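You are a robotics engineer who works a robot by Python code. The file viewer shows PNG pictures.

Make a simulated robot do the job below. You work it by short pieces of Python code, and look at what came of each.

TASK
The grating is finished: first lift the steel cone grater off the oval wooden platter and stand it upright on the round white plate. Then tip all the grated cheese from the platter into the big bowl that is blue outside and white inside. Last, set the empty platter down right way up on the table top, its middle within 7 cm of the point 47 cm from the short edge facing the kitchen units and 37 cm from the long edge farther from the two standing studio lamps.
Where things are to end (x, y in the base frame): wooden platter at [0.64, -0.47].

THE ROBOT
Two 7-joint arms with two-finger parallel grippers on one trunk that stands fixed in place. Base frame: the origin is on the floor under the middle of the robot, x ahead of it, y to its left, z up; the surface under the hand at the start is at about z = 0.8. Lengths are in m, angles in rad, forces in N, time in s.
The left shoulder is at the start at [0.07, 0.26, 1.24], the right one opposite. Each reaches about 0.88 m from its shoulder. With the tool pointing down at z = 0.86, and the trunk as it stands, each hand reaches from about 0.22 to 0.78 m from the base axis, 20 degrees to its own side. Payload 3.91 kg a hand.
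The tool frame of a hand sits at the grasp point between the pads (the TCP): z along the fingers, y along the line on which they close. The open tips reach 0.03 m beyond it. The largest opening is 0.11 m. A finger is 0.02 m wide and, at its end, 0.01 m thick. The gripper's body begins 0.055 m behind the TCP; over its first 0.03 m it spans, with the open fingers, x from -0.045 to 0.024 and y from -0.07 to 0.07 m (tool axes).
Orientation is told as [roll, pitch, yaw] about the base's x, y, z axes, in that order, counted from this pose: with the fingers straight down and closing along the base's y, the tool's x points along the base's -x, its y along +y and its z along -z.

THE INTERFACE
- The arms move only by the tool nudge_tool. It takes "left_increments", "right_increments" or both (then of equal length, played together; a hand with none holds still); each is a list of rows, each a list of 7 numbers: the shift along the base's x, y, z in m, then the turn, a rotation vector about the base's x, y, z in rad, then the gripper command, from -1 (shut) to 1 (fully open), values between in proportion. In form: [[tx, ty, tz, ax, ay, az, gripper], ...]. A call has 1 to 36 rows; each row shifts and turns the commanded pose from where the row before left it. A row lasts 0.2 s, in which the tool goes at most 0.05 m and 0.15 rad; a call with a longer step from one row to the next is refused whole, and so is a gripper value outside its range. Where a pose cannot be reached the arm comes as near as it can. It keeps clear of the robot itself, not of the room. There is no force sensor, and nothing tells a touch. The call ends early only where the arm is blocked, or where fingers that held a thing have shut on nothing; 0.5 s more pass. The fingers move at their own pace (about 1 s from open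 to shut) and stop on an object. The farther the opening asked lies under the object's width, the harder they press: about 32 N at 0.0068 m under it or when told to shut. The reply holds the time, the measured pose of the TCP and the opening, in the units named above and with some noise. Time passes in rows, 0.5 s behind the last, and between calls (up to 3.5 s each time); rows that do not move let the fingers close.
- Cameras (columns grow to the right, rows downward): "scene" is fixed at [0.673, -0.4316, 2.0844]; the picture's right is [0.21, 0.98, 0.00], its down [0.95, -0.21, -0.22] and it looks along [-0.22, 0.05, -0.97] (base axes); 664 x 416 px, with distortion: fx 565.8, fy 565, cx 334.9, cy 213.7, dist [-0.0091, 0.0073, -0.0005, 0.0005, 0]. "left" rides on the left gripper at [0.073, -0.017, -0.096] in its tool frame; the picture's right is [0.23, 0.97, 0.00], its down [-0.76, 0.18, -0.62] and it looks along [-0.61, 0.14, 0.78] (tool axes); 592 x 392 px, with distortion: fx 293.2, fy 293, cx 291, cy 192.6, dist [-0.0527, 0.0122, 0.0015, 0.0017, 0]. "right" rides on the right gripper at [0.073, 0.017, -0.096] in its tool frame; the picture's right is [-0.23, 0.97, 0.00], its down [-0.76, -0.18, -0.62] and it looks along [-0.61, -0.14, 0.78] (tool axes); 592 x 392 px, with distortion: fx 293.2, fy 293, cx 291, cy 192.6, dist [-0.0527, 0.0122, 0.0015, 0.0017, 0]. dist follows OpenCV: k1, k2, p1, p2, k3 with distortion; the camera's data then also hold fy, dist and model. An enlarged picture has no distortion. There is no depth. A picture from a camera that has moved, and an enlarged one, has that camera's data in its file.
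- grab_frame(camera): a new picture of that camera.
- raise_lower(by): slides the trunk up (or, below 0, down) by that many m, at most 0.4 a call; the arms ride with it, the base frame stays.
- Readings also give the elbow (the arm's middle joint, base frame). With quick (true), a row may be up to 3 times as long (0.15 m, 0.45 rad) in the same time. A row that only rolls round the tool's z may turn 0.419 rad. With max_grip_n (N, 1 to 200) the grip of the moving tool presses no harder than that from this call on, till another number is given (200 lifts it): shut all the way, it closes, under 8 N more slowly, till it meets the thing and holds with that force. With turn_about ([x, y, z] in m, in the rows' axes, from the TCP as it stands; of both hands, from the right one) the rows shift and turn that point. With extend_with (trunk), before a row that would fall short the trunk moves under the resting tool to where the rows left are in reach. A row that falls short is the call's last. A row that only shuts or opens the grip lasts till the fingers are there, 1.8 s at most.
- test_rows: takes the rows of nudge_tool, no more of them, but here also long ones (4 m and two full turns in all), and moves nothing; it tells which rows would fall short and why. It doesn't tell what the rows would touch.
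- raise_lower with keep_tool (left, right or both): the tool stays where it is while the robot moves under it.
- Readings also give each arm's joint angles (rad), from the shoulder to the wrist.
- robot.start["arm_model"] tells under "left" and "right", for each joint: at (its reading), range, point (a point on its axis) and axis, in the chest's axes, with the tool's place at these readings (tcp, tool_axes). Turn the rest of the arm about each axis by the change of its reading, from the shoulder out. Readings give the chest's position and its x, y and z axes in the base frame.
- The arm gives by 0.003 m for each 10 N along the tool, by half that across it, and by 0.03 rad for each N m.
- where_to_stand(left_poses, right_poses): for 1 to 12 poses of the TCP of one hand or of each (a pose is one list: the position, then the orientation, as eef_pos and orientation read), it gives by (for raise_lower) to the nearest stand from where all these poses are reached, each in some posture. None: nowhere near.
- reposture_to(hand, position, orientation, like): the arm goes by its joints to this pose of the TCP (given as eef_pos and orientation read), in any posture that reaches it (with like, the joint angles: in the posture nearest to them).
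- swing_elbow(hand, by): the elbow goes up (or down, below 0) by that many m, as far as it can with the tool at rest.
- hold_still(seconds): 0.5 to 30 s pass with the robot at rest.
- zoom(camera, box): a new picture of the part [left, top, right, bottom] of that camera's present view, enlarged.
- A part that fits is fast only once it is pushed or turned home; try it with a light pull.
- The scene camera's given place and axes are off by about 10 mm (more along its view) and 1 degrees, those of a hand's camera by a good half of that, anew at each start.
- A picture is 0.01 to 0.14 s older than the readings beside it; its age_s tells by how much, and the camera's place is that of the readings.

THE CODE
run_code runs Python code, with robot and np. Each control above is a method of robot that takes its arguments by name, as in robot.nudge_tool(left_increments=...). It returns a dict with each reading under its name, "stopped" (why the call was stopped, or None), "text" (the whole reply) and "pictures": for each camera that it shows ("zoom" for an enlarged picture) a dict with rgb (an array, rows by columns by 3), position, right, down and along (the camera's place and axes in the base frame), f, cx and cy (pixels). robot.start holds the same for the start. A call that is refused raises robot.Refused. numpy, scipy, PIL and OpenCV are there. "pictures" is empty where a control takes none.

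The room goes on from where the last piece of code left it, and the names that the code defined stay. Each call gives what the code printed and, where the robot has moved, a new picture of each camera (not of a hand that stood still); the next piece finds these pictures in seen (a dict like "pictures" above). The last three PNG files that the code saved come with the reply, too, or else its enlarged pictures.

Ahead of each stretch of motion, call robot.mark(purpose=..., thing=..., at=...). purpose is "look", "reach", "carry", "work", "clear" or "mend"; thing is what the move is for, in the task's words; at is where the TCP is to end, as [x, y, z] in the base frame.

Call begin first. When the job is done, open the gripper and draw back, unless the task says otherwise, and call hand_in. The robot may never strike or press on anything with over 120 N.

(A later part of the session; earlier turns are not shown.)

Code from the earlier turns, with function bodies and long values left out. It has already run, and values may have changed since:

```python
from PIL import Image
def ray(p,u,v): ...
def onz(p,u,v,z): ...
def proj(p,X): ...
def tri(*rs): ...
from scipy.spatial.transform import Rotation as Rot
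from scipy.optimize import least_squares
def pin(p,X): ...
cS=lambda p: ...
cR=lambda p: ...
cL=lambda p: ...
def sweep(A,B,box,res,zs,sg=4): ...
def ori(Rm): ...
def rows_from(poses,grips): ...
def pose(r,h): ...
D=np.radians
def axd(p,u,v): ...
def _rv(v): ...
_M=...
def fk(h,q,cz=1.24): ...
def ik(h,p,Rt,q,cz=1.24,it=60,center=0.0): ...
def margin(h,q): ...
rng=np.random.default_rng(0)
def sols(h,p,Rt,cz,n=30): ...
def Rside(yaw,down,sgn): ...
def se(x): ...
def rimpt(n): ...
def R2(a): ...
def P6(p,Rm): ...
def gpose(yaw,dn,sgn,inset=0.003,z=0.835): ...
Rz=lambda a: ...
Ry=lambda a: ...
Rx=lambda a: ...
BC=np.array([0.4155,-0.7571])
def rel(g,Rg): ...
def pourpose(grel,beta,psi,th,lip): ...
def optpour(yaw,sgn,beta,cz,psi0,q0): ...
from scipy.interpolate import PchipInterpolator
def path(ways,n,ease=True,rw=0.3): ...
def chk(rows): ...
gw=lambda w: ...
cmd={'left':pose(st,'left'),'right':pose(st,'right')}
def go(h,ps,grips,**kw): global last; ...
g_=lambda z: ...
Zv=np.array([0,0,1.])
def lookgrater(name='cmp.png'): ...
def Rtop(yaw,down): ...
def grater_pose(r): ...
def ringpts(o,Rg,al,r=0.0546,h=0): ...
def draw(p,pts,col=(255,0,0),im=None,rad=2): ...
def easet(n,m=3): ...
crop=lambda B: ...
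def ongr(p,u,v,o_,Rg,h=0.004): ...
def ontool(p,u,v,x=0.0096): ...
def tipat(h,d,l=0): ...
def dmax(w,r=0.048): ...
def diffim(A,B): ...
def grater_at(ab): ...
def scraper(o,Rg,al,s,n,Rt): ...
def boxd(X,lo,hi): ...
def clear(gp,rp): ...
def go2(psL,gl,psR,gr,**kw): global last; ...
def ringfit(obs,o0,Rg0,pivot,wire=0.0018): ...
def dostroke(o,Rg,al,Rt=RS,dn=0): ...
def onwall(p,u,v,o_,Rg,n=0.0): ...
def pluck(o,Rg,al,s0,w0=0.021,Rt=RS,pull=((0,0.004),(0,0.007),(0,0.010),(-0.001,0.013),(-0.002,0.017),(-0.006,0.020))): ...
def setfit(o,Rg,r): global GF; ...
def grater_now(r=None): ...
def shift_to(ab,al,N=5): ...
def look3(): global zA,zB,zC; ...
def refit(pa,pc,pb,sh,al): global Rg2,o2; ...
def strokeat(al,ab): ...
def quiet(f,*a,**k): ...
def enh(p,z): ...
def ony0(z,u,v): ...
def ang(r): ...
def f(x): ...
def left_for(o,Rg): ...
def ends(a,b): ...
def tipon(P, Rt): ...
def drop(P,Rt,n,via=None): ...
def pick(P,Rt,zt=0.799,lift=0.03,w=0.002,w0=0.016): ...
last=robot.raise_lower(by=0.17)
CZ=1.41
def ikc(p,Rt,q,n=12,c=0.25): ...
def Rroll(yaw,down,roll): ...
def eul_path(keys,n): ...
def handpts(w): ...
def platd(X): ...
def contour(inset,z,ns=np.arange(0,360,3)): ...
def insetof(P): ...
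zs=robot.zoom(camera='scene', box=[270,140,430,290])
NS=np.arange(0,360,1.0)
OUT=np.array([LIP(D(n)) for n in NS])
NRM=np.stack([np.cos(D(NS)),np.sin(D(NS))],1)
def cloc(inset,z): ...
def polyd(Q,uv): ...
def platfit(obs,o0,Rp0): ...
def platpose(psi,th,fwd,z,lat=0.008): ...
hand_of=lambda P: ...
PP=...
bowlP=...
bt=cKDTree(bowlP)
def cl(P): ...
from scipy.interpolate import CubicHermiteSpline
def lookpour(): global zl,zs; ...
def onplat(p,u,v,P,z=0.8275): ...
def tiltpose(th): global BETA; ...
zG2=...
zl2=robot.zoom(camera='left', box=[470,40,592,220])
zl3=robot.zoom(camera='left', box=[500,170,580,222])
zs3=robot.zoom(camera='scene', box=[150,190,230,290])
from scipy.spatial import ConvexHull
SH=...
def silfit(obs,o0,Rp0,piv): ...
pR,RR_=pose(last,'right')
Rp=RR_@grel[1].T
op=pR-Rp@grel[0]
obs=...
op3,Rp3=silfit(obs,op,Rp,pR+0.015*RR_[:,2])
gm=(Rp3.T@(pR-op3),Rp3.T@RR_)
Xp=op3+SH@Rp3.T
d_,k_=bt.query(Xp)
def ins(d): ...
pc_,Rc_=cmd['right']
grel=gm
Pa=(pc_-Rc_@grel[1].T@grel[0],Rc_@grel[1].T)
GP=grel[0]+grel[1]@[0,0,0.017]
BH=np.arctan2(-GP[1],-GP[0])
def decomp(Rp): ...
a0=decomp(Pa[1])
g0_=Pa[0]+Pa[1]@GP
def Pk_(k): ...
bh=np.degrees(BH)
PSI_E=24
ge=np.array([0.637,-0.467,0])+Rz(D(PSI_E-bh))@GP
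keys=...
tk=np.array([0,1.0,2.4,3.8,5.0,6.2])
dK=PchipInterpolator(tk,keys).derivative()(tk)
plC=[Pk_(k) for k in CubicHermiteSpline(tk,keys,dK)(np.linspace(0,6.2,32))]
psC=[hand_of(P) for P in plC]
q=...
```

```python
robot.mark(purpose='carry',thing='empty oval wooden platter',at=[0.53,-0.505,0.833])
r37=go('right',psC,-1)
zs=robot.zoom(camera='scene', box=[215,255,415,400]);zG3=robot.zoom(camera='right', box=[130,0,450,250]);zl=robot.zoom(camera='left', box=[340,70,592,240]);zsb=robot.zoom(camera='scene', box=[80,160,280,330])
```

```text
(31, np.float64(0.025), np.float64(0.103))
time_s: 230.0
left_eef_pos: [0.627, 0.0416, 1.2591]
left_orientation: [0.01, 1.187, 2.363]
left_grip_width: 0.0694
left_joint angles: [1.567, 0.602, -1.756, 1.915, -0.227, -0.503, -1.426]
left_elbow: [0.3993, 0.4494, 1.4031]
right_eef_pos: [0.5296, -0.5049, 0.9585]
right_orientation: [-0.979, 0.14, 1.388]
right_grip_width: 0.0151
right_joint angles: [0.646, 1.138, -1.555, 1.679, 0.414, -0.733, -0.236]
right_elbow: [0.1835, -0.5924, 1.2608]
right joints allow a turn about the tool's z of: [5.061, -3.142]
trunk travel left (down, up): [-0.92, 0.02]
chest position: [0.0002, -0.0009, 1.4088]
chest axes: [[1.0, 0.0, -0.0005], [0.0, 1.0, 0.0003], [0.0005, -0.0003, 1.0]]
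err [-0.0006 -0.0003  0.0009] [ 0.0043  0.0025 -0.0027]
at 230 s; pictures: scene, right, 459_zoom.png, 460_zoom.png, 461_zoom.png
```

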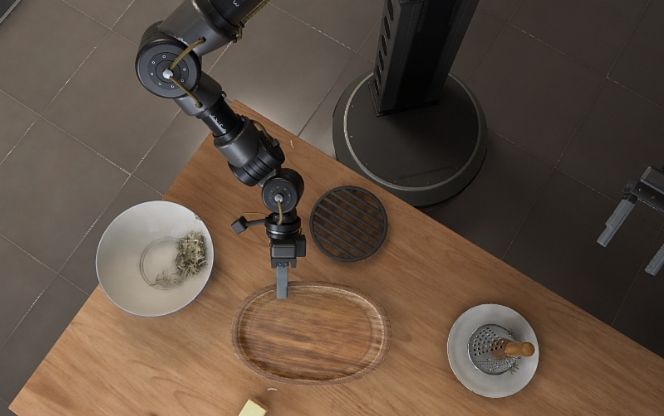

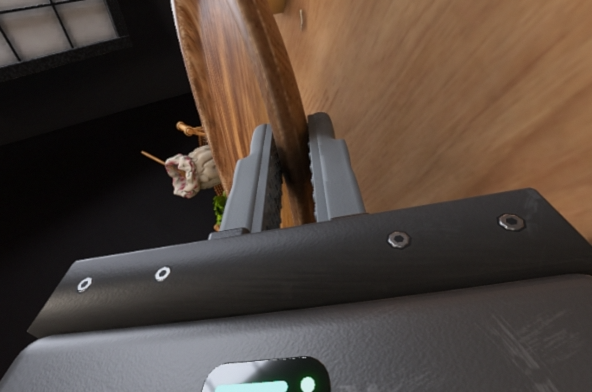

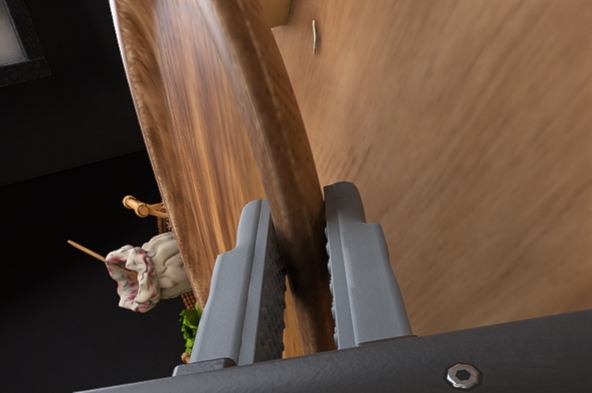

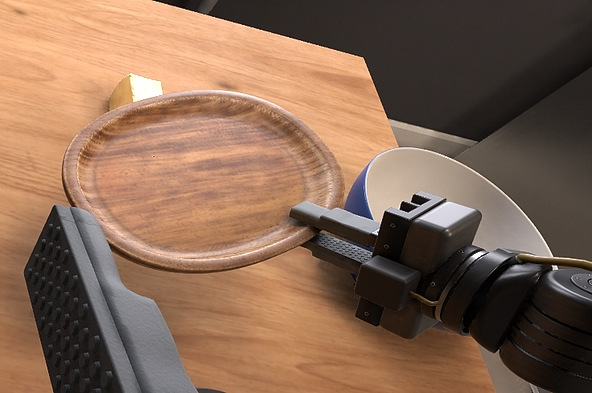

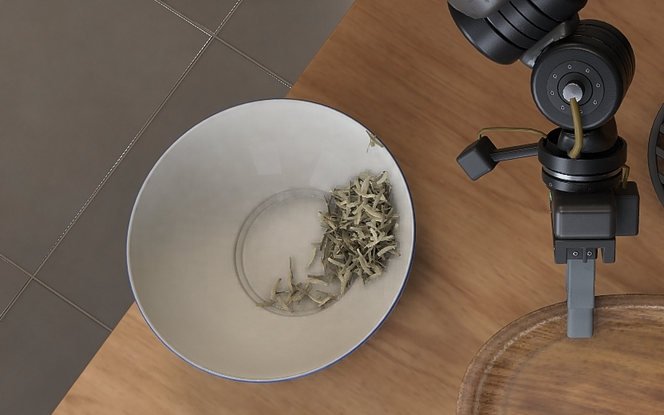

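```python
pR,RR_=pose(last,'right');Rp=RR_@grel[1].T;op=pR-Rp@grel[0]
ZS=cS(zs['pictures']['zoom']);Image.fromarray(draw(ZS,op+cloc(0,0.831)[::4]@Rp.T,rad=1)).save('o.png')
obs=[(cS(zsb['pictures']['zoom']),[(458,400),(470,362),(500,328),(545,306),(620,294),(655,295)]),
     (cL(zl['pictures']['zoom']),[(62,172),(72,140),(105,113),(200,90),(260,98),(310,127),(338,165),(344,195),(270,258),(200,273),(140,265),(72,205)]),
     (cR(zG3['pictures']['zoom']),[(110,5),(127,80),(155,170),(183,255),(256,5),(290,80),(316,160)])]
op4,Rp4=silfit(obs,op,Rp,pR+0.015*RR_[:,2]);print(op4,Rp4[:,2],np.degrees(np.arctan2(Rp4[1,0],Rp4[0,0])))
```

```text
[ 0.0035 -0.0017  0.0014 -0.0307  0.0419 -0.0296] [-7.6 -3.6 -0.   0.1 -0.5 -1.  -2.1 -0.4 -0.2  0.8  2.1  1.9  2.1  4.4
 -2.9 -1.1 -0.2 -4.4  0.4  0.2 -2.3 -2.1 -2.7  1.8  3.1  0.3 -0.2  0.1]
[ 0.6414 -0.4719  0.9512] [0.0608 0.0322 0.9976] 74.64078783478669
at 230 s; pictures: o.png
```

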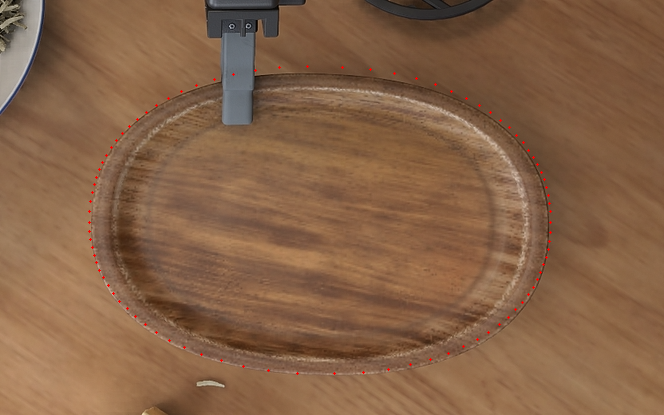

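```python
p,Rm=cmd['right'];Rf=_rv(np.array([0.964,-0.265,0])*D(2))@Rm
pf=np.array([p[0]-0.002,p[1]+0.003,0.8318])
Rpf=Rf@RR_.T@Rp4;opf=pf+Rf@RR_.T@(op4-pR);print(opf,Rpf[:,2],(opf+SH@Rpf.T)[:,2].min(),(pf+handpts(0.015)@Rf.T)[:,2].round(4))
ps=path([cmd['right'],(pf+0.012*Zv,Rf)],7)+[(pf+z*Zv,Rf) for z in (0.007,0.003,0.0)]
r38=go('right',ps,-1)
zG4=robot.zoom(camera='right', box=[130,0,450,250]);zl=robot.zoom(camera='left', box=[340,90,560,240])
```

```text
[ 0.64   -0.4682  0.8268] [0.049  0.0031 0.9988] 0.8017812154333194 [0.8204 0.8287 0.8494 0.8658 0.808  0.7997 0.8121 0.8285 0.8226 0.8309
 0.8515 0.868  0.8102 0.8019 0.8142 0.8307 0.911  0.9357 0.8033 0.828
 0.9185 0.9432 0.8108 0.8355 0.8888 0.8598]
(10, np.float64(0.024), np.float64(0.007))
time_s: 232.4
left_eef_pos: [0.6269, 0.0416, 1.2591]
left_orientation: [0.01, 1.187, 2.363]
left_grip_width: 0.0694
left_joint angles: [1.564, 0.602, -1.756, 1.913, -0.223, -0.503, -1.429]
left_elbow: [0.3993, 0.4494, 1.4031]
right_eef_pos: [0.5292, -0.5, 0.8325]
right_orientation: [-0.985, 0.106, 1.389]
right_grip_width: 0.0151
right_joint angles: [0.515, 0.866, -1.6, 1.19, 0.539, -0.503, -0.138]
right_elbow: [0.2025, -0.5315, 1.1761]
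right joints allow a turn about the tool's z of: [6.283, -3.491]
trunk travel left (down, up): [-0.92, 0.02]
chest position: [0.0008, -0.0012, 1.4116]
chest axes: [[1.0, 0.0, -0.0004], [0.0, 1.0, 0.0003], [0.0004, -0.0003, 1.0]]
err [0.001  0.0016 0.0007] [ 0.003  -0.0002 -0.0009]
at 232 s; pictures: scene, right, 464_zoom.png, 465_zoom.png
```

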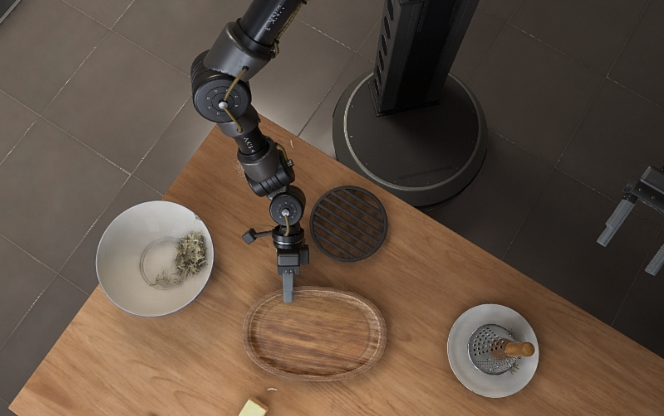

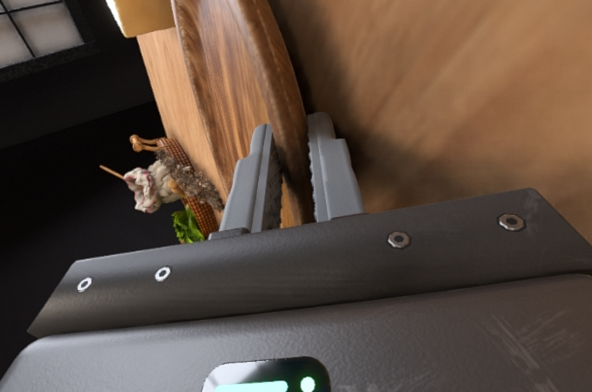

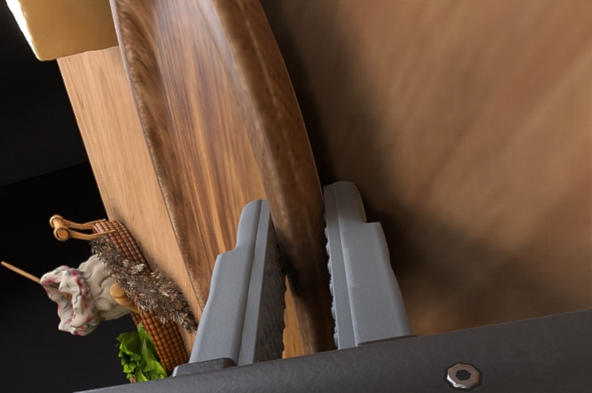

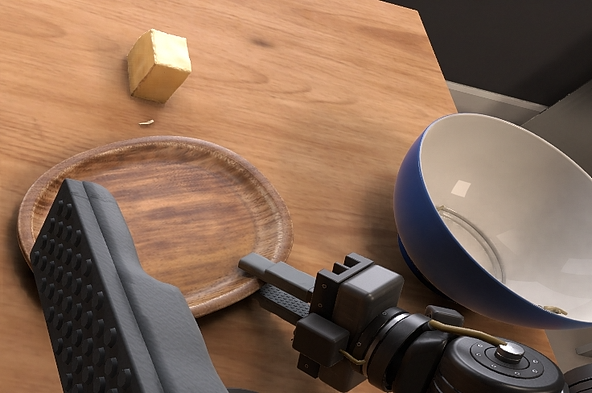

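```python
p,Rm=cmd['right'];up=-Rm[:,1];ps=[cmd['right']];gs=[]
for w in (0.019,0.024,0.029,0.034): ps.append((p+up*(w-0.0151)/2,Rm));gs.append(gw(w))
p1=ps[-1][0];bk=np.array([-0.995,0.1,0])
for d,z in ((0.002,0),(0.007,0),(0.014,0),(0.022,0),(0.030,0),(0.038,0.002),(0.046,0.010),(0.052,0.025),(0.055,0.045),(0.056,0.06)): ps.append((p1+bk*d+z*Zv,Rm));gs.append(gw(0.034))
robot.mark(purpose='clear',thing='empty oval wooden platter',at=[float(x) for x in ps[-1][0]])
r39=go('right',ps,gs)
zs=robot.zoom(camera='scene', box=[215,255,415,400]);zl=robot.zoom(camera='left', box=[510,175,580,222]);zs3=robot.zoom(camera='scene', box=[160,200,230,290])
```

```text
(14, np.float64(0.02), np.float64(0.0))
time_s: 236.0
left_eef_pos: [0.6266, 0.0418, 1.2592]
left_orientation: [0.01, 1.189, 2.363]
left_grip_width: 0.0694
left_joint angles: [1.564, 0.602, -1.756, 1.913, -0.223, -0.503, -1.429]
left_elbow: [0.3993, 0.4494, 1.4031]
right_eef_pos: [0.4773, -0.4966, 0.9006]
right_orientation: [-0.985, 0.105, 1.39]
right_grip_width: 0.0341
right_joint angles: [0.501, 1.077, -1.632, 1.606, 0.665, -0.667, -0.286]
right_elbow: [0.1683, -0.5763, 1.2304]
right joints allow a turn about the tool's z of: [4.887, -2.967]
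trunk travel left (down, up): [-0.92, 0.02]
chest position: [0.0005, -0.0011, 1.4114]
chest axes: [[1.0, 0.0, -0.0001], [0.0, 1.0, 0.0001], [0.0001, -0.0001, 1.0]]
err [-0.0004 -0.0005  0.001 ] [ 0.004  -0.0004  0.0001]
at 236 s; pictures: scene, right, 468_zoom.png, 469_zoom.png, 470_zoom.png
```

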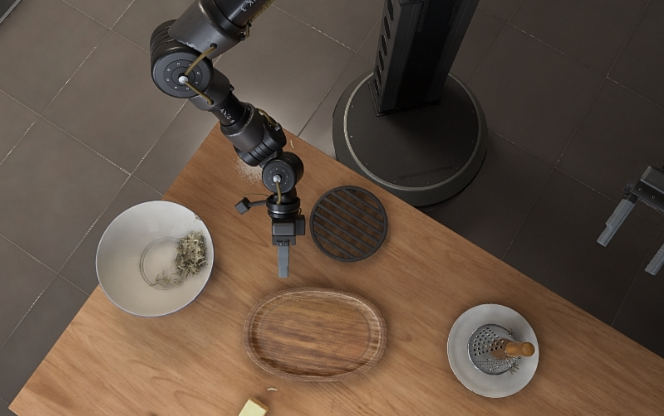

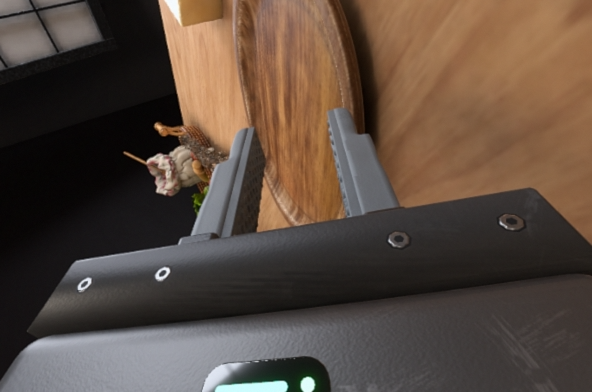

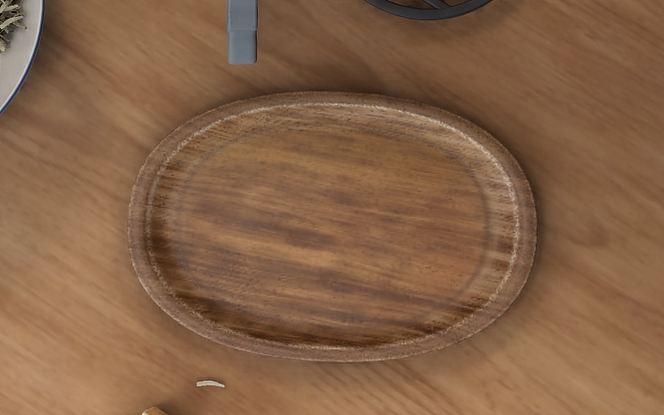

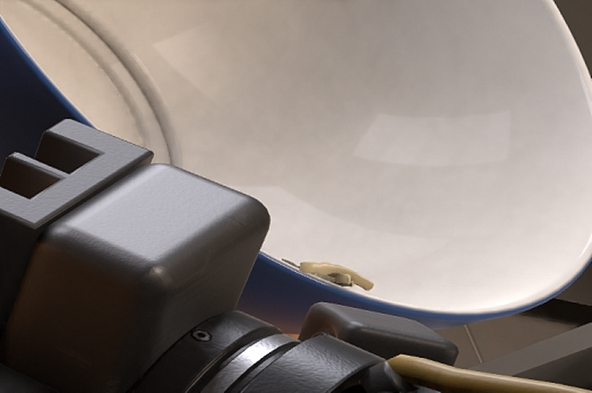

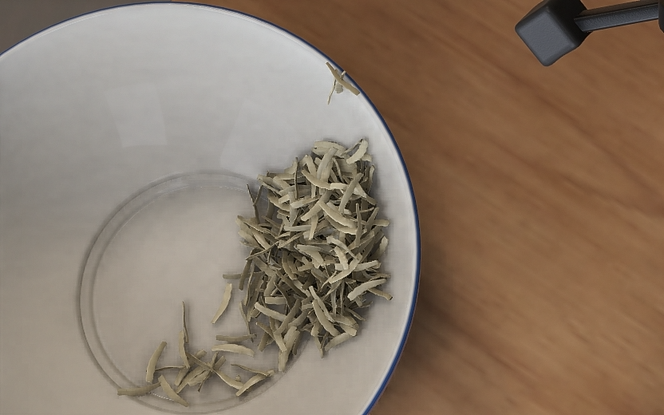

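```python
r=robot.grab_frame(camera='scene')
print(r['text'][:1500])
from PIL import Image
S=r['pictures']['scene']
Image.fromarray(S['rgb']).save('s.png')
```

```text
taken
at 236 s; pictures: s.png
```

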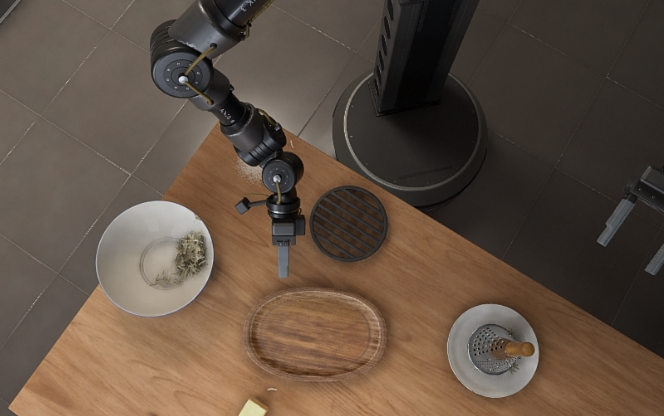

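```python
z1=robot.zoom(camera='scene',box=[90,190,230,325])['pictures']['zoom']
z2=robot.zoom(camera='scene',box=[200,115,330,225])['pictures']['zoom']
z3=robot.zoom(camera='scene',box=[435,295,555,405])['pictures']['zoom']
for n,z in (('a',z1),('b',z2),('c',z3)): Image.fromarray(z['rgb']).save(n+'.png');print(z['rgb'].shape)
```

```text
(415, 664, 3)
(415, 664, 3)
(415, 664, 3)
at 236 s; pictures: a.png, b.png, c.png
```

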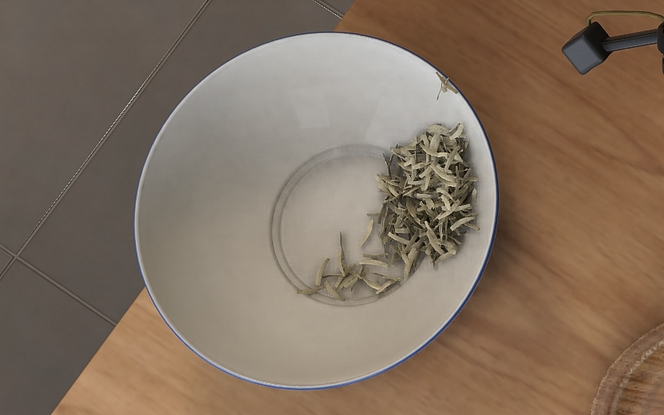

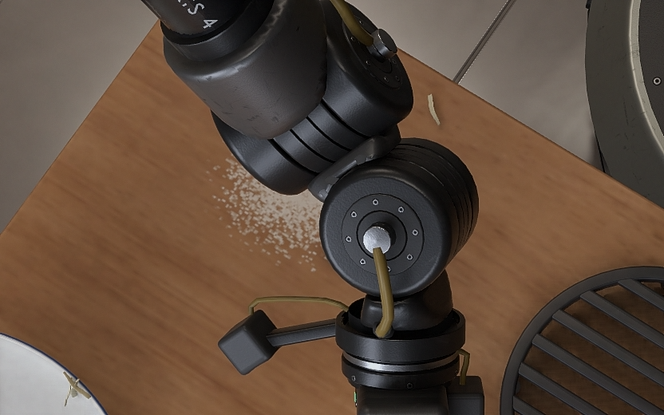

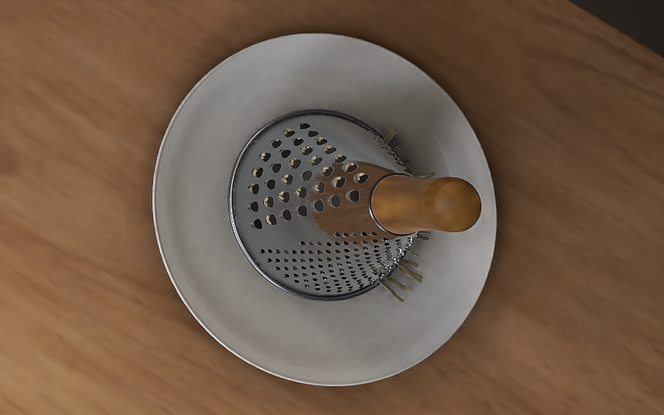

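```python
Image.fromarray(robot.start['pictures']['scene']['rgb']).save('s0.png')
Z=cS(z1)
for uv in [(437,73),(456,92),(438,99),(447,80),(445,86)]:
    P=onz(Z,*uv,0.903);print(uv,P.round(4),np.hypot(*(P[:2]-BC[:2])).round(4),np.degrees(np.arctan2(*(P[:2]-BC[:2])[::-1])).round(1))
print(cmd['right'][0],cmd['right'][1].round(3));print(Rroll(-14,33,84).round(3))
from scipy.optimize import least_squares
e0=least_squares(lambda e:Rot.from_matrix(Rroll(*e)@cmd['right'][1].T).as_rotvec(),[-14,33,84]).x;print(e0)
Rs_=Rroll(-58,38,90);print(Rs_.round(3))
```

```text
(437, 73) [ 0.3412 -0.6616  0.903 ] 0.121 127.9
(456, 92) [ 0.3575 -0.6509  0.903 ] 0.121 118.7
(438, 99) [ 0.3597 -0.6639  0.903 ] 0.1086 120.9
(447, 80) [ 0.3476 -0.6556  0.903 ] 0.1221 123.8
(445, 86) [ 0.3516 -0.6577  0.903 ] 0.1182 122.7
[ 0.4777 -0.4961  0.8996] [[-0.179 -0.56   0.809]
 [-0.978  0.01  -0.209]
 [ 0.109 -0.829 -0.549]]
[[-0.185 -0.551  0.814]
 [-0.979  0.03  -0.203]
 [ 0.088 -0.834 -0.545]]
[-14.4921  33.318   82.5221]
[[-0.848 -0.326  0.418]
 [-0.53   0.522 -0.668]
 [ 0.    -0.788 -0.616]]
at 236 s; pictures: s0.png
```

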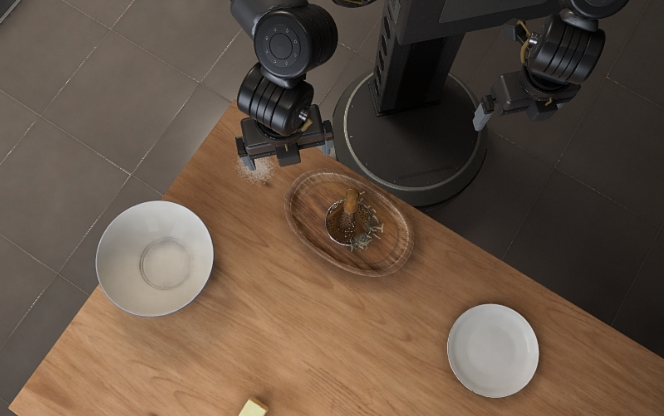

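```python
az=D(122.8);ur=np.array([np.cos(az),np.sin(az),0])
Es=[-57.2,30,90];Rs_=Rroll(*Es)
def tipat(r,z,R=None):
    R=Rs_ if R is None else R
    return np.r_[BC[:2],z]+r*ur-R@np.array([0,0.010,0.030])
p1=tipat(0.150,0.907);print(p1)
p0=cmd['right'][0]
ps=eul_path([list(p0)+list(e0),[0.385,-0.535,0.925,-38,32,87],list(p1)+Es],12)
ps[0]=cmd['right']
rows=rows_from(ps,[-1]*12);print(chk(rows))
print(robot.test_rows(right_increments=rows)['text'])
q=np.array([0.501,1.077,-1.632,1.606,0.665,-0.667,-0.286])
for p,Rm in ps:
    q,e=ik('right',p,Rm,q,CZ);H=p+handpts(0.034)@Rm.T
    print(p.round(3),q.round(2),round(e,4),'bowl',bt.query(H)[0].min().round(3),'low',H[:,2].min().round(3),fk('right',q,CZ)[2][3:,2].round(2))
print(_M['right'][5])
```

```text
[ 0.3229 -0.6134  0.9307]
(12, np.float64(0.025), np.float64(0.095))
every row is in reach
[ 0.478 -0.496  0.9  ] [ 0.5   1.07 -1.63  1.6   0.67 -0.67 -0.29] 0.0 bowl 0.072 low 0.86 [1.23 1.03 1.   0.97]
[ 0.474 -0.496  0.901] [ 0.49  1.08 -1.63  1.61  0.68 -0.68 -0.29] 0.0001 bowl 0.075 low 0.861 [1.23 1.03 1.01 0.97]
[ 0.464 -0.498  0.904] [ 0.47  1.08 -1.63  1.65  0.73 -0.73 -0.3 ] 0.0 bowl 0.082 low 0.865 [1.23 1.03 1.01 0.98]
[ 0.447 -0.502  0.91 ] [ 0.44  1.09 -1.63  1.7   0.82 -0.81 -0.32] 0.0 bowl 0.095 low 0.87 [1.23 1.03 1.01 0.98]
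[ 0.428 -0.51   0.916] [ 0.4   1.1  -1.63  1.74  0.93 -0.88 -0.35] 0.0 bowl 0.104 low 0.876 [1.23 1.03 1.02 0.99]
[ 0.409 -0.52   0.921] [ 0.37  1.1  -1.63  1.77  1.05 -0.95 -0.38] 0.0 bowl 0.09 low 0.881 [1.22 1.03 1.02 0.99]
[ 0.391 -0.531  0.924] [ 0.33  1.09 -1.63  1.79  1.17 -1.01 -0.42] 0.0 bowl 0.077 low 0.885 [1.22 1.03 1.03 1.  ]
[ 0.373 -0.544  0.926] [ 0.3   1.09 -1.62  1.79  1.28 -1.06 -0.44] 0.0 bowl 0.065 low 0.887 [1.22 1.02 1.03 1.  ]
[ 0.358 -0.561  0.928] [ 0.28  1.09 -1.61  1.78  1.36 -1.1  -0.44] 0.0 bowl 0.053 low 0.889 [1.21 1.02 1.03 1.  ]
[ 0.343 -0.581  0.93 ] [ 0.25  1.1  -1.6   1.77  1.39 -1.14 -0.4 ] 0.0 bowl 0.042 low 0.891 [1.22 1.02 1.03 1.  ]
[ 0.332 -0.599  0.93 ] [ 0.24  1.12 -1.59  1.75  1.38 -1.18 -0.34] 0.0 bowl 0.035 low 0.892 [1.22 1.02 1.03 1.  ]
[ 0.325 -0.61   0.931] [ 0.23  1.13 -1.58  1.74  1.36 -1.2  -0.29] 0.0 bowl 0.032 low 0.892 [1.23 1.02 1.03 1.  ]
[ 0.323 -0.613  0.931] [ 0.22  1.13 -1.57  1.73  1.35 -1.21 -0.27] 0.0001 bowl 0.03 low 0.892 [1.23 1.02 1.03 1.  ]
[[-1.1519  2.9671]
 [-0.4014  2.5656]
 [-2.5656  2.5656]
 [ 0.0349  2.5133]
 [-1.4661  1.4661]
 [-2.0071  2.0071]
 [-3.002   3.002 ]]
at 236 s; pictures: scene
```

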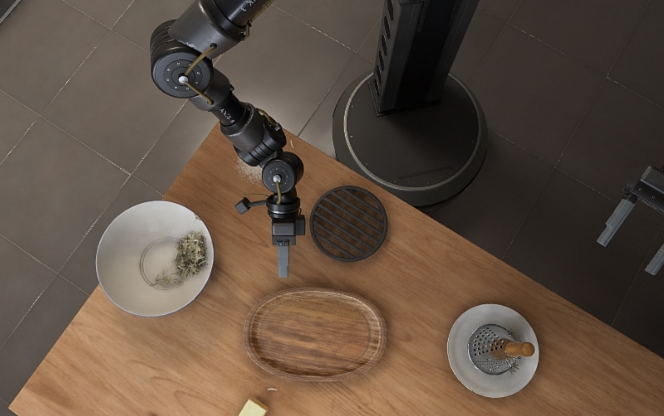

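```python
robot.mark(purpose='reach',thing='grated cheese left on the rim of the bowl',at=p1.tolist())
quiet(go,'right',ps,-1)
print(last['text'][:900])
```

```text
['(12, np.float64(0.025), np.float64(0.095))', 'time_s: 238.7', 'err [-0.002  -0.0003  0.0006] [-0.0043 -0.0004 -0.0035]'] None
time_s: 238.7
left_eef_pos: [0.6266, 0.0417, 1.2592]
left_orientation: [0.01, 1.189, 2.363]
left_grip_width: 0.0694
left_joint angles: [1.564, 0.602, -1.756, 1.913, -0.225, -0.503, -1.428]
left_elbow: [0.3993, 0.4494, 1.4031]
right_eef_pos: [0.3209, -0.6137, 0.9313]
right_orientation: [-1.051, 0.002, 0.569]
right_grip_width: 0.0
right_joint angles: [0.129, 1.119, -1.442, 1.733, 1.36, -1.18, -0.335]
right_elbow: [0.0972, -0.5888, 1.2191]
right joints allow a turn about the tool's z of: [4.538, -3.142]
trunk travel left (down, up): [-0.92, 0.02]
chest position: [-0.0003, 0.0002, 1.4106]
chest axes: [[1.0, 0.0, -0.0001], [0.0, 1.0, 0.0002], [0.0001, -0.0002, 1.0]]
at 239 s; pictures: scene, right
```

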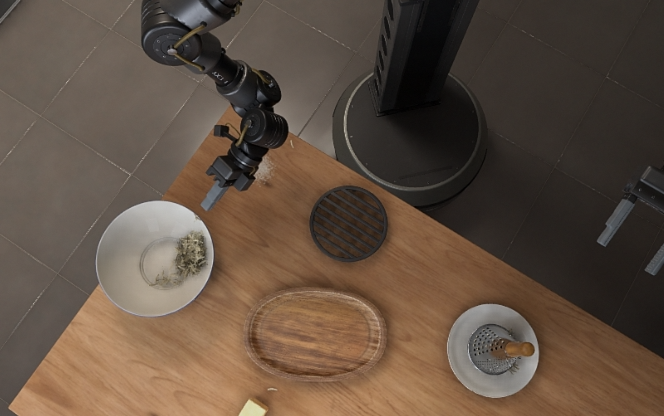

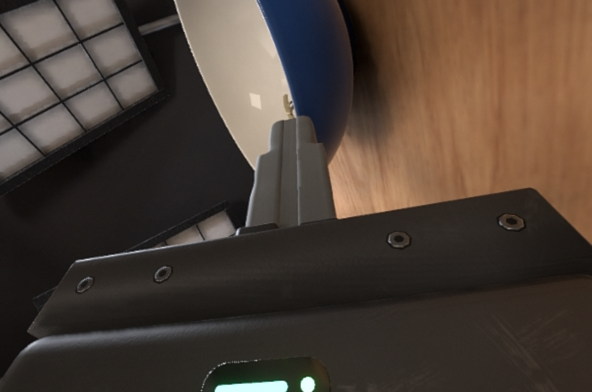

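```python
zr=robot.zoom(camera='right',box=[230,60,350,150])['pictures']['zoom']
zs=robot.zoom(camera='scene',box=[160,180,250,240])['pictures']['zoom']
ZR=cR(zr);ZS=cS(zs)
a=D(np.arange(95,160,2.));rim=np.c_[BC[0]+0.1225*np.cos(a),BC[1]+0.1225*np.sin(a),0*a+0.901]
pm,Rm=pose(last,'right')
tips=np.array([[x,y,0.03] for x in (-.01,.01) for y in (-.01,0,.01)])@Rm.T+pm
Image.fromarray(draw(ZR,tips,(0,255,0),draw(ZR,rim))).save('a.png')
Image.fromarray(draw(ZS,tips,(0,255,0),draw(ZS,rim,rad=1))).save('b.png')
print(ZR['position'])
```

```text
[ 0.2104 -0.5732  0.9669]
at 239 s; pictures: a.png, b.png
```

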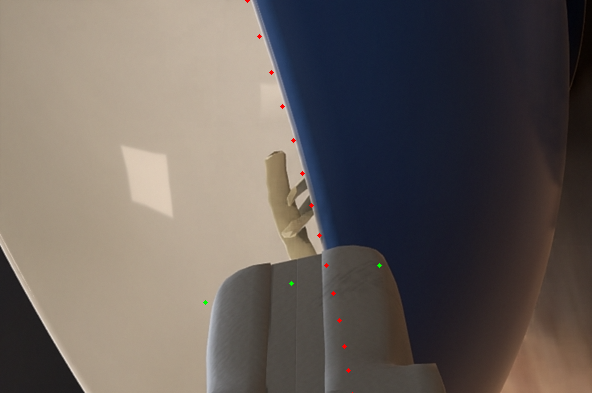

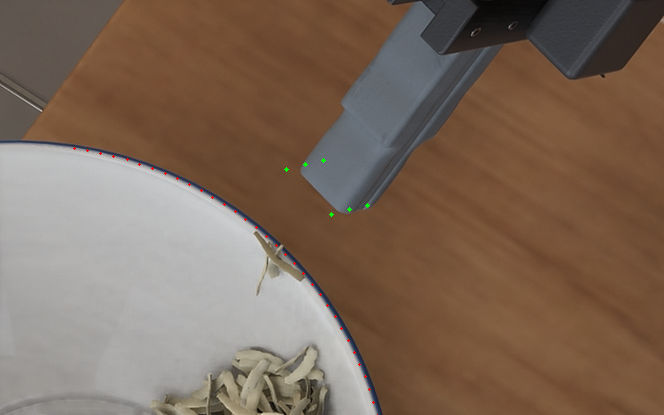

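```python
off=np.array([0.0012,0.0003,-0.0004])
keys=[(0.146,0.9055),(0.139,0.9035),(0.132,0.9025),(0.126,0.9023),(0.1215,0.9022),(0.118,0.9012),(0.114,0.9000),(0.110,0.8990),(0.107,0.8985)]
ps=[cmd['right']]+[(tipat(r_,z_)+off,Rs_) for r_,z_ in keys]
robot.mark(purpose='work',thing='grated cheese left on the rim of the bowl',at=ps[-1][0].tolist())
quiet(go,'right',ps,-1)
zr=robot.zoom(camera='right',box=[200,40,380,175])['pictures']['zoom']
zs2=robot.zoom(camera='scene',box=[90,190,230,325])['pictures']['zoom']
Image.fromarray(zr['rgb']).save('a.png');Image.fromarray(zs2['rgb']).save('b.png')
```

```text
['(9, np.float64(0.007), np.float64(0.0))', 'time_s: 241.0', 'err [ 0.0001 -0.0011  0.0001] [-0.0043 -0.0004 -0.0035]'] None
at 241 s; pictures: scene, right, a.png, b.png
```

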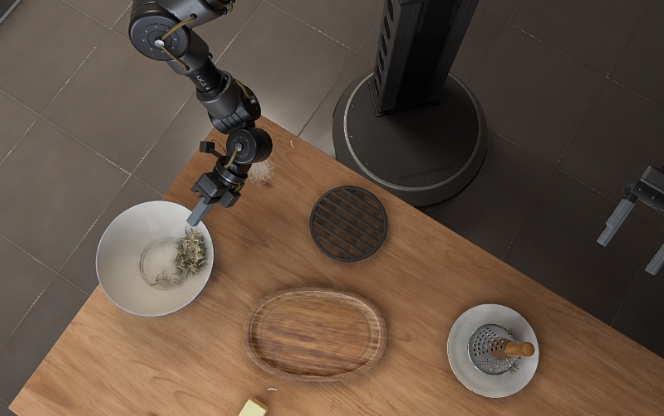

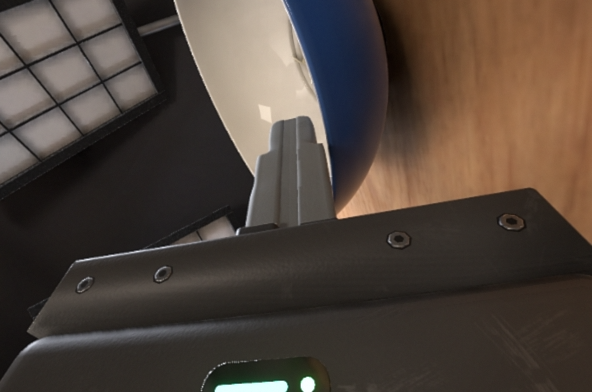

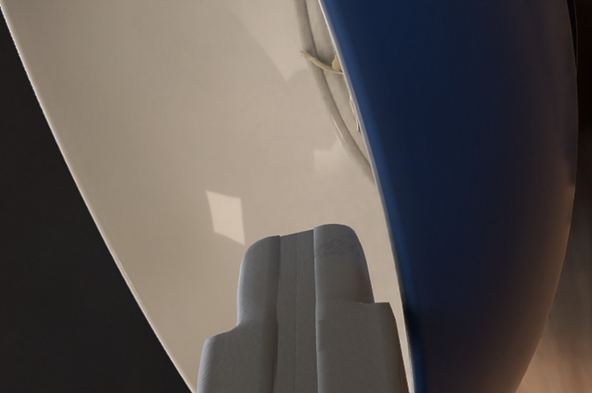

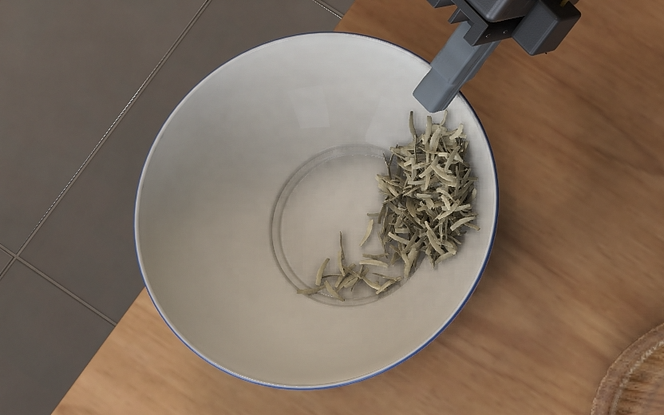

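```python
L=robot.grab_frame(camera='left')['pictures']['left'];Image.fromarray(L['rgb']).save('l.png')
print(proj(cL(L),[[0.757,-0.094,0.82]]))
z3=robot.zoom(camera='scene',box=[460,320,550,384])['pictures']['zoom'];Image.fromarray(z3['rgb']).save('c.png')
z1=robot.zoom(camera='scene',box=[135,222,235,294])['pictures']['zoom'];Image.fromarray(z1['rgb']).save('a.png')
```

```text
[[250.5135 216.4979]]
at 241 s; pictures: l.png, c.png, a.png
```

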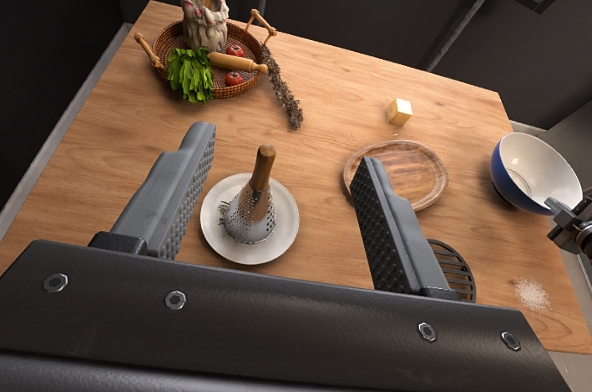

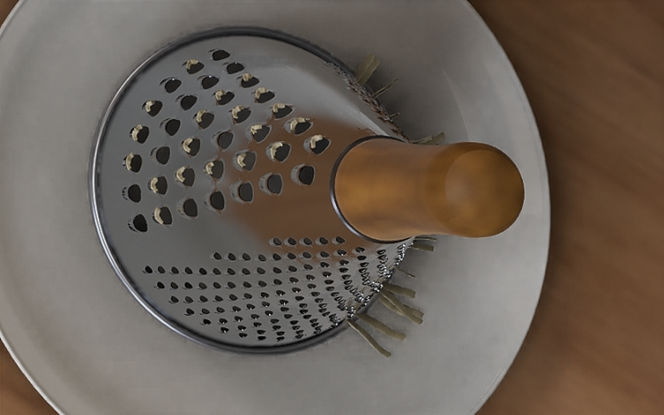

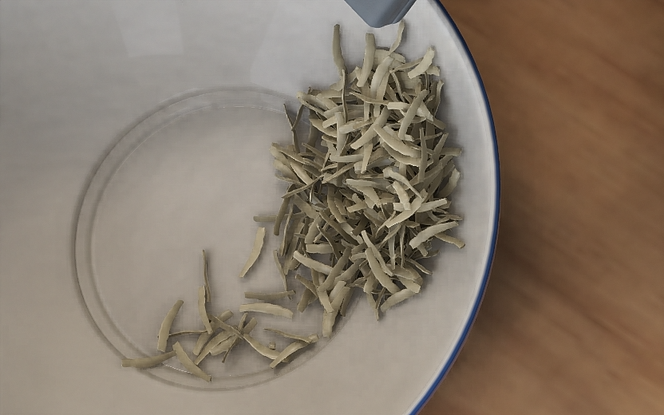

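```python
p0=cmd['right'][0]
pe=np.array([0.325,-0.55,1.05])
ps=eul_path([list(p0)+Es,list(p0+0.03*ur+np.array([0,0,0.04]))+[-54,31,90],list(pe)+[-40,35,85]],10)
ps[0]=cmd['right']
grips=[-1]*4+[gw(0.08)]*6
print(robot.test_rows(right_increments=rows_from(ps,grips))['text'])
for (p,Rm),g in zip(ps[1:],grips):
    H=p+handpts(0 if g==-1 else 0.08)@Rm.T;print(p.round(3),bt.query(H)[0].min().round(3))
robot.mark(purpose='clear',thing='bowl',at=pe.tolist())
quiet(go,'right',ps,grips)
print(last['text'][:700])
```

```text
every row is in reach
[ 0.345 -0.647  0.925] 0.01
[ 0.34  -0.641  0.936] 0.012
[ 0.333 -0.629  0.954] 0.031
[ 0.329 -0.614  0.975] 0.055
[ 0.328 -0.599  0.995] 0.066
[ 0.326 -0.585  1.012] 0.087
[ 0.325 -0.571  1.028] 0.107
[ 0.325 -0.559  1.041] 0.123
[ 0.325 -0.552  1.048] 0.132
[ 0.325 -0.55   1.05 ] 0.135
['(10, np.float64(0.026), np.float64(0.065))', 'time_s: 243.6', 'err [-0.0021 -0.0004  0.0008] [-0.002  -0.0033 -0.0055]'] None
time_s: 243.6
left_eef_pos: [0.6272, 0.0409, 1.2591]
left_orientation: [0.01, 1.189, 2.363]
left_grip_width: 0.0694
left_joint angles: [1.56, 0.602, -1.756, 1.913, -0.22, -0.503, -1.433]
left_elbow: [0.3993, 0.4494, 1.4031]
right_eef_pos: [0.3229, -0.5504, 1.0508]
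right_orientation: [-0.962, 0.071, 0.917]
right_grip_width: 0.0801
right_joint angles: [-0.3, 1.253, -0.899, 2.295, 1.466, -1.054, -0.997]
right_elbow: [0.0467, -0.6107, 1.2738]
right joints allow a turn about the tool's z of: [4.014, -1.92]
trunk travel left (down, up): [-0.92, 0.02]
chest position: [0.0005, 0.0001, 1.413]
chest axes: [[1.0, 0.0, -0.0001], [0.0, 1.0, 0.0001], [0.0001, -0.0001, 1.0]]
at 244 s; pictures: scene, right
```

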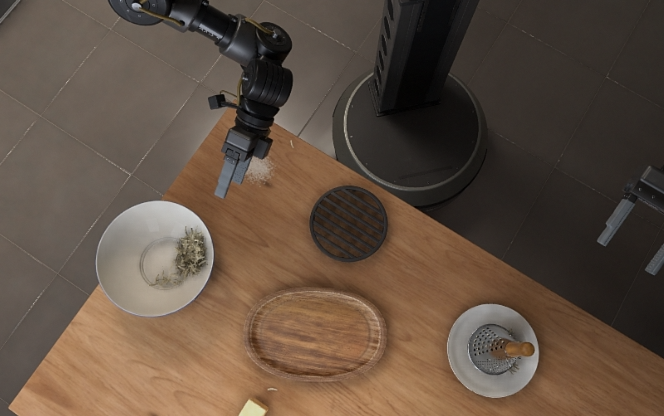

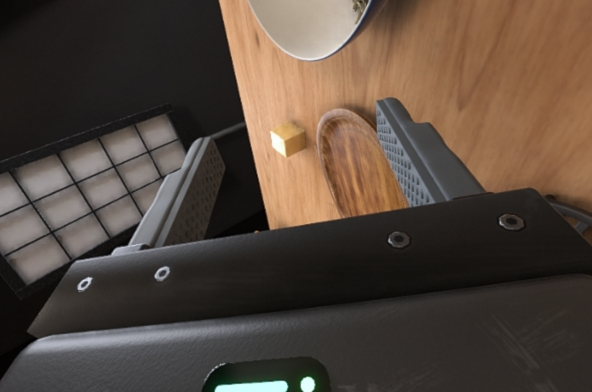

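```python
zp=robot.zoom(camera='scene',box=[215,270,415,400])['pictures']['zoom'];ZP=cS(zp)
Image.fromarray(draw(ZP,[[0.64,-0.47,0.82]],rad=3)).save('a.png')
zb=robot.zoom(camera='scene',box=[80,180,240,335])['pictures']['zoom'];Image.fromarray(zb['rgb']).save('b.png')
S=cS(seen['scene'])
pts=np.array([onz(S,u,v,0.82) for u,v in [(243,333),(388,335),(315,286),(315,382)]]);print(pts.mean(0))
# table edges
c=onz(S,236,97,0.80);e1=onz(S,9,408,0.80);e2=onz(S,660,356,0.80)
m=pts.mean(0)
for e in (e1,e2):
    d=(e-c)[:2]/np.linalg.norm((e-c)[:2]);v=(m-c)[:2];print(abs(d[0]*v[1]-d[1]*v[0]))
```

```text
[ 0.6398 -0.463   0.82  ]
0.47158963959513633
0.36967208054521666
at 244 s; pictures: a.png, b.png
```

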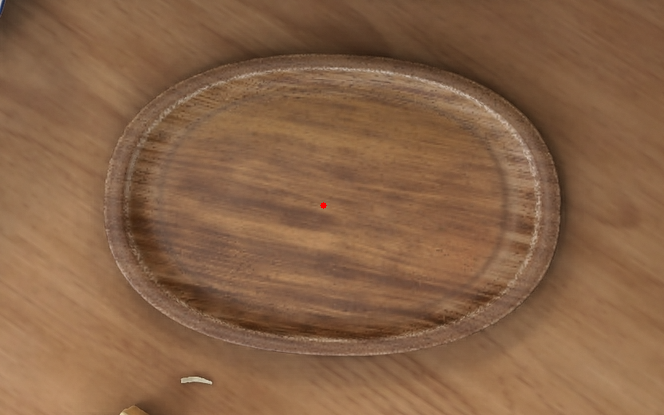

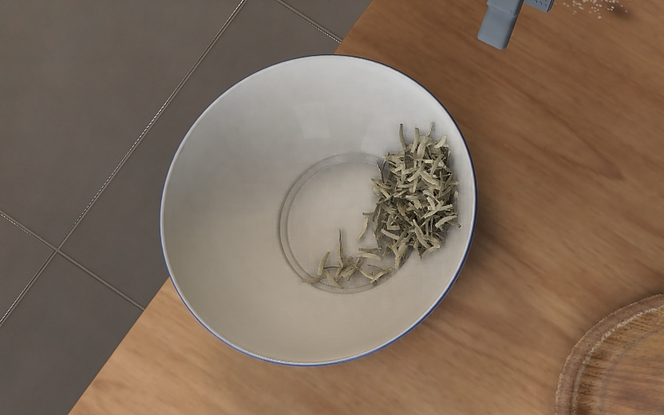

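Request:
hand_in()

```text
Handed in.
```

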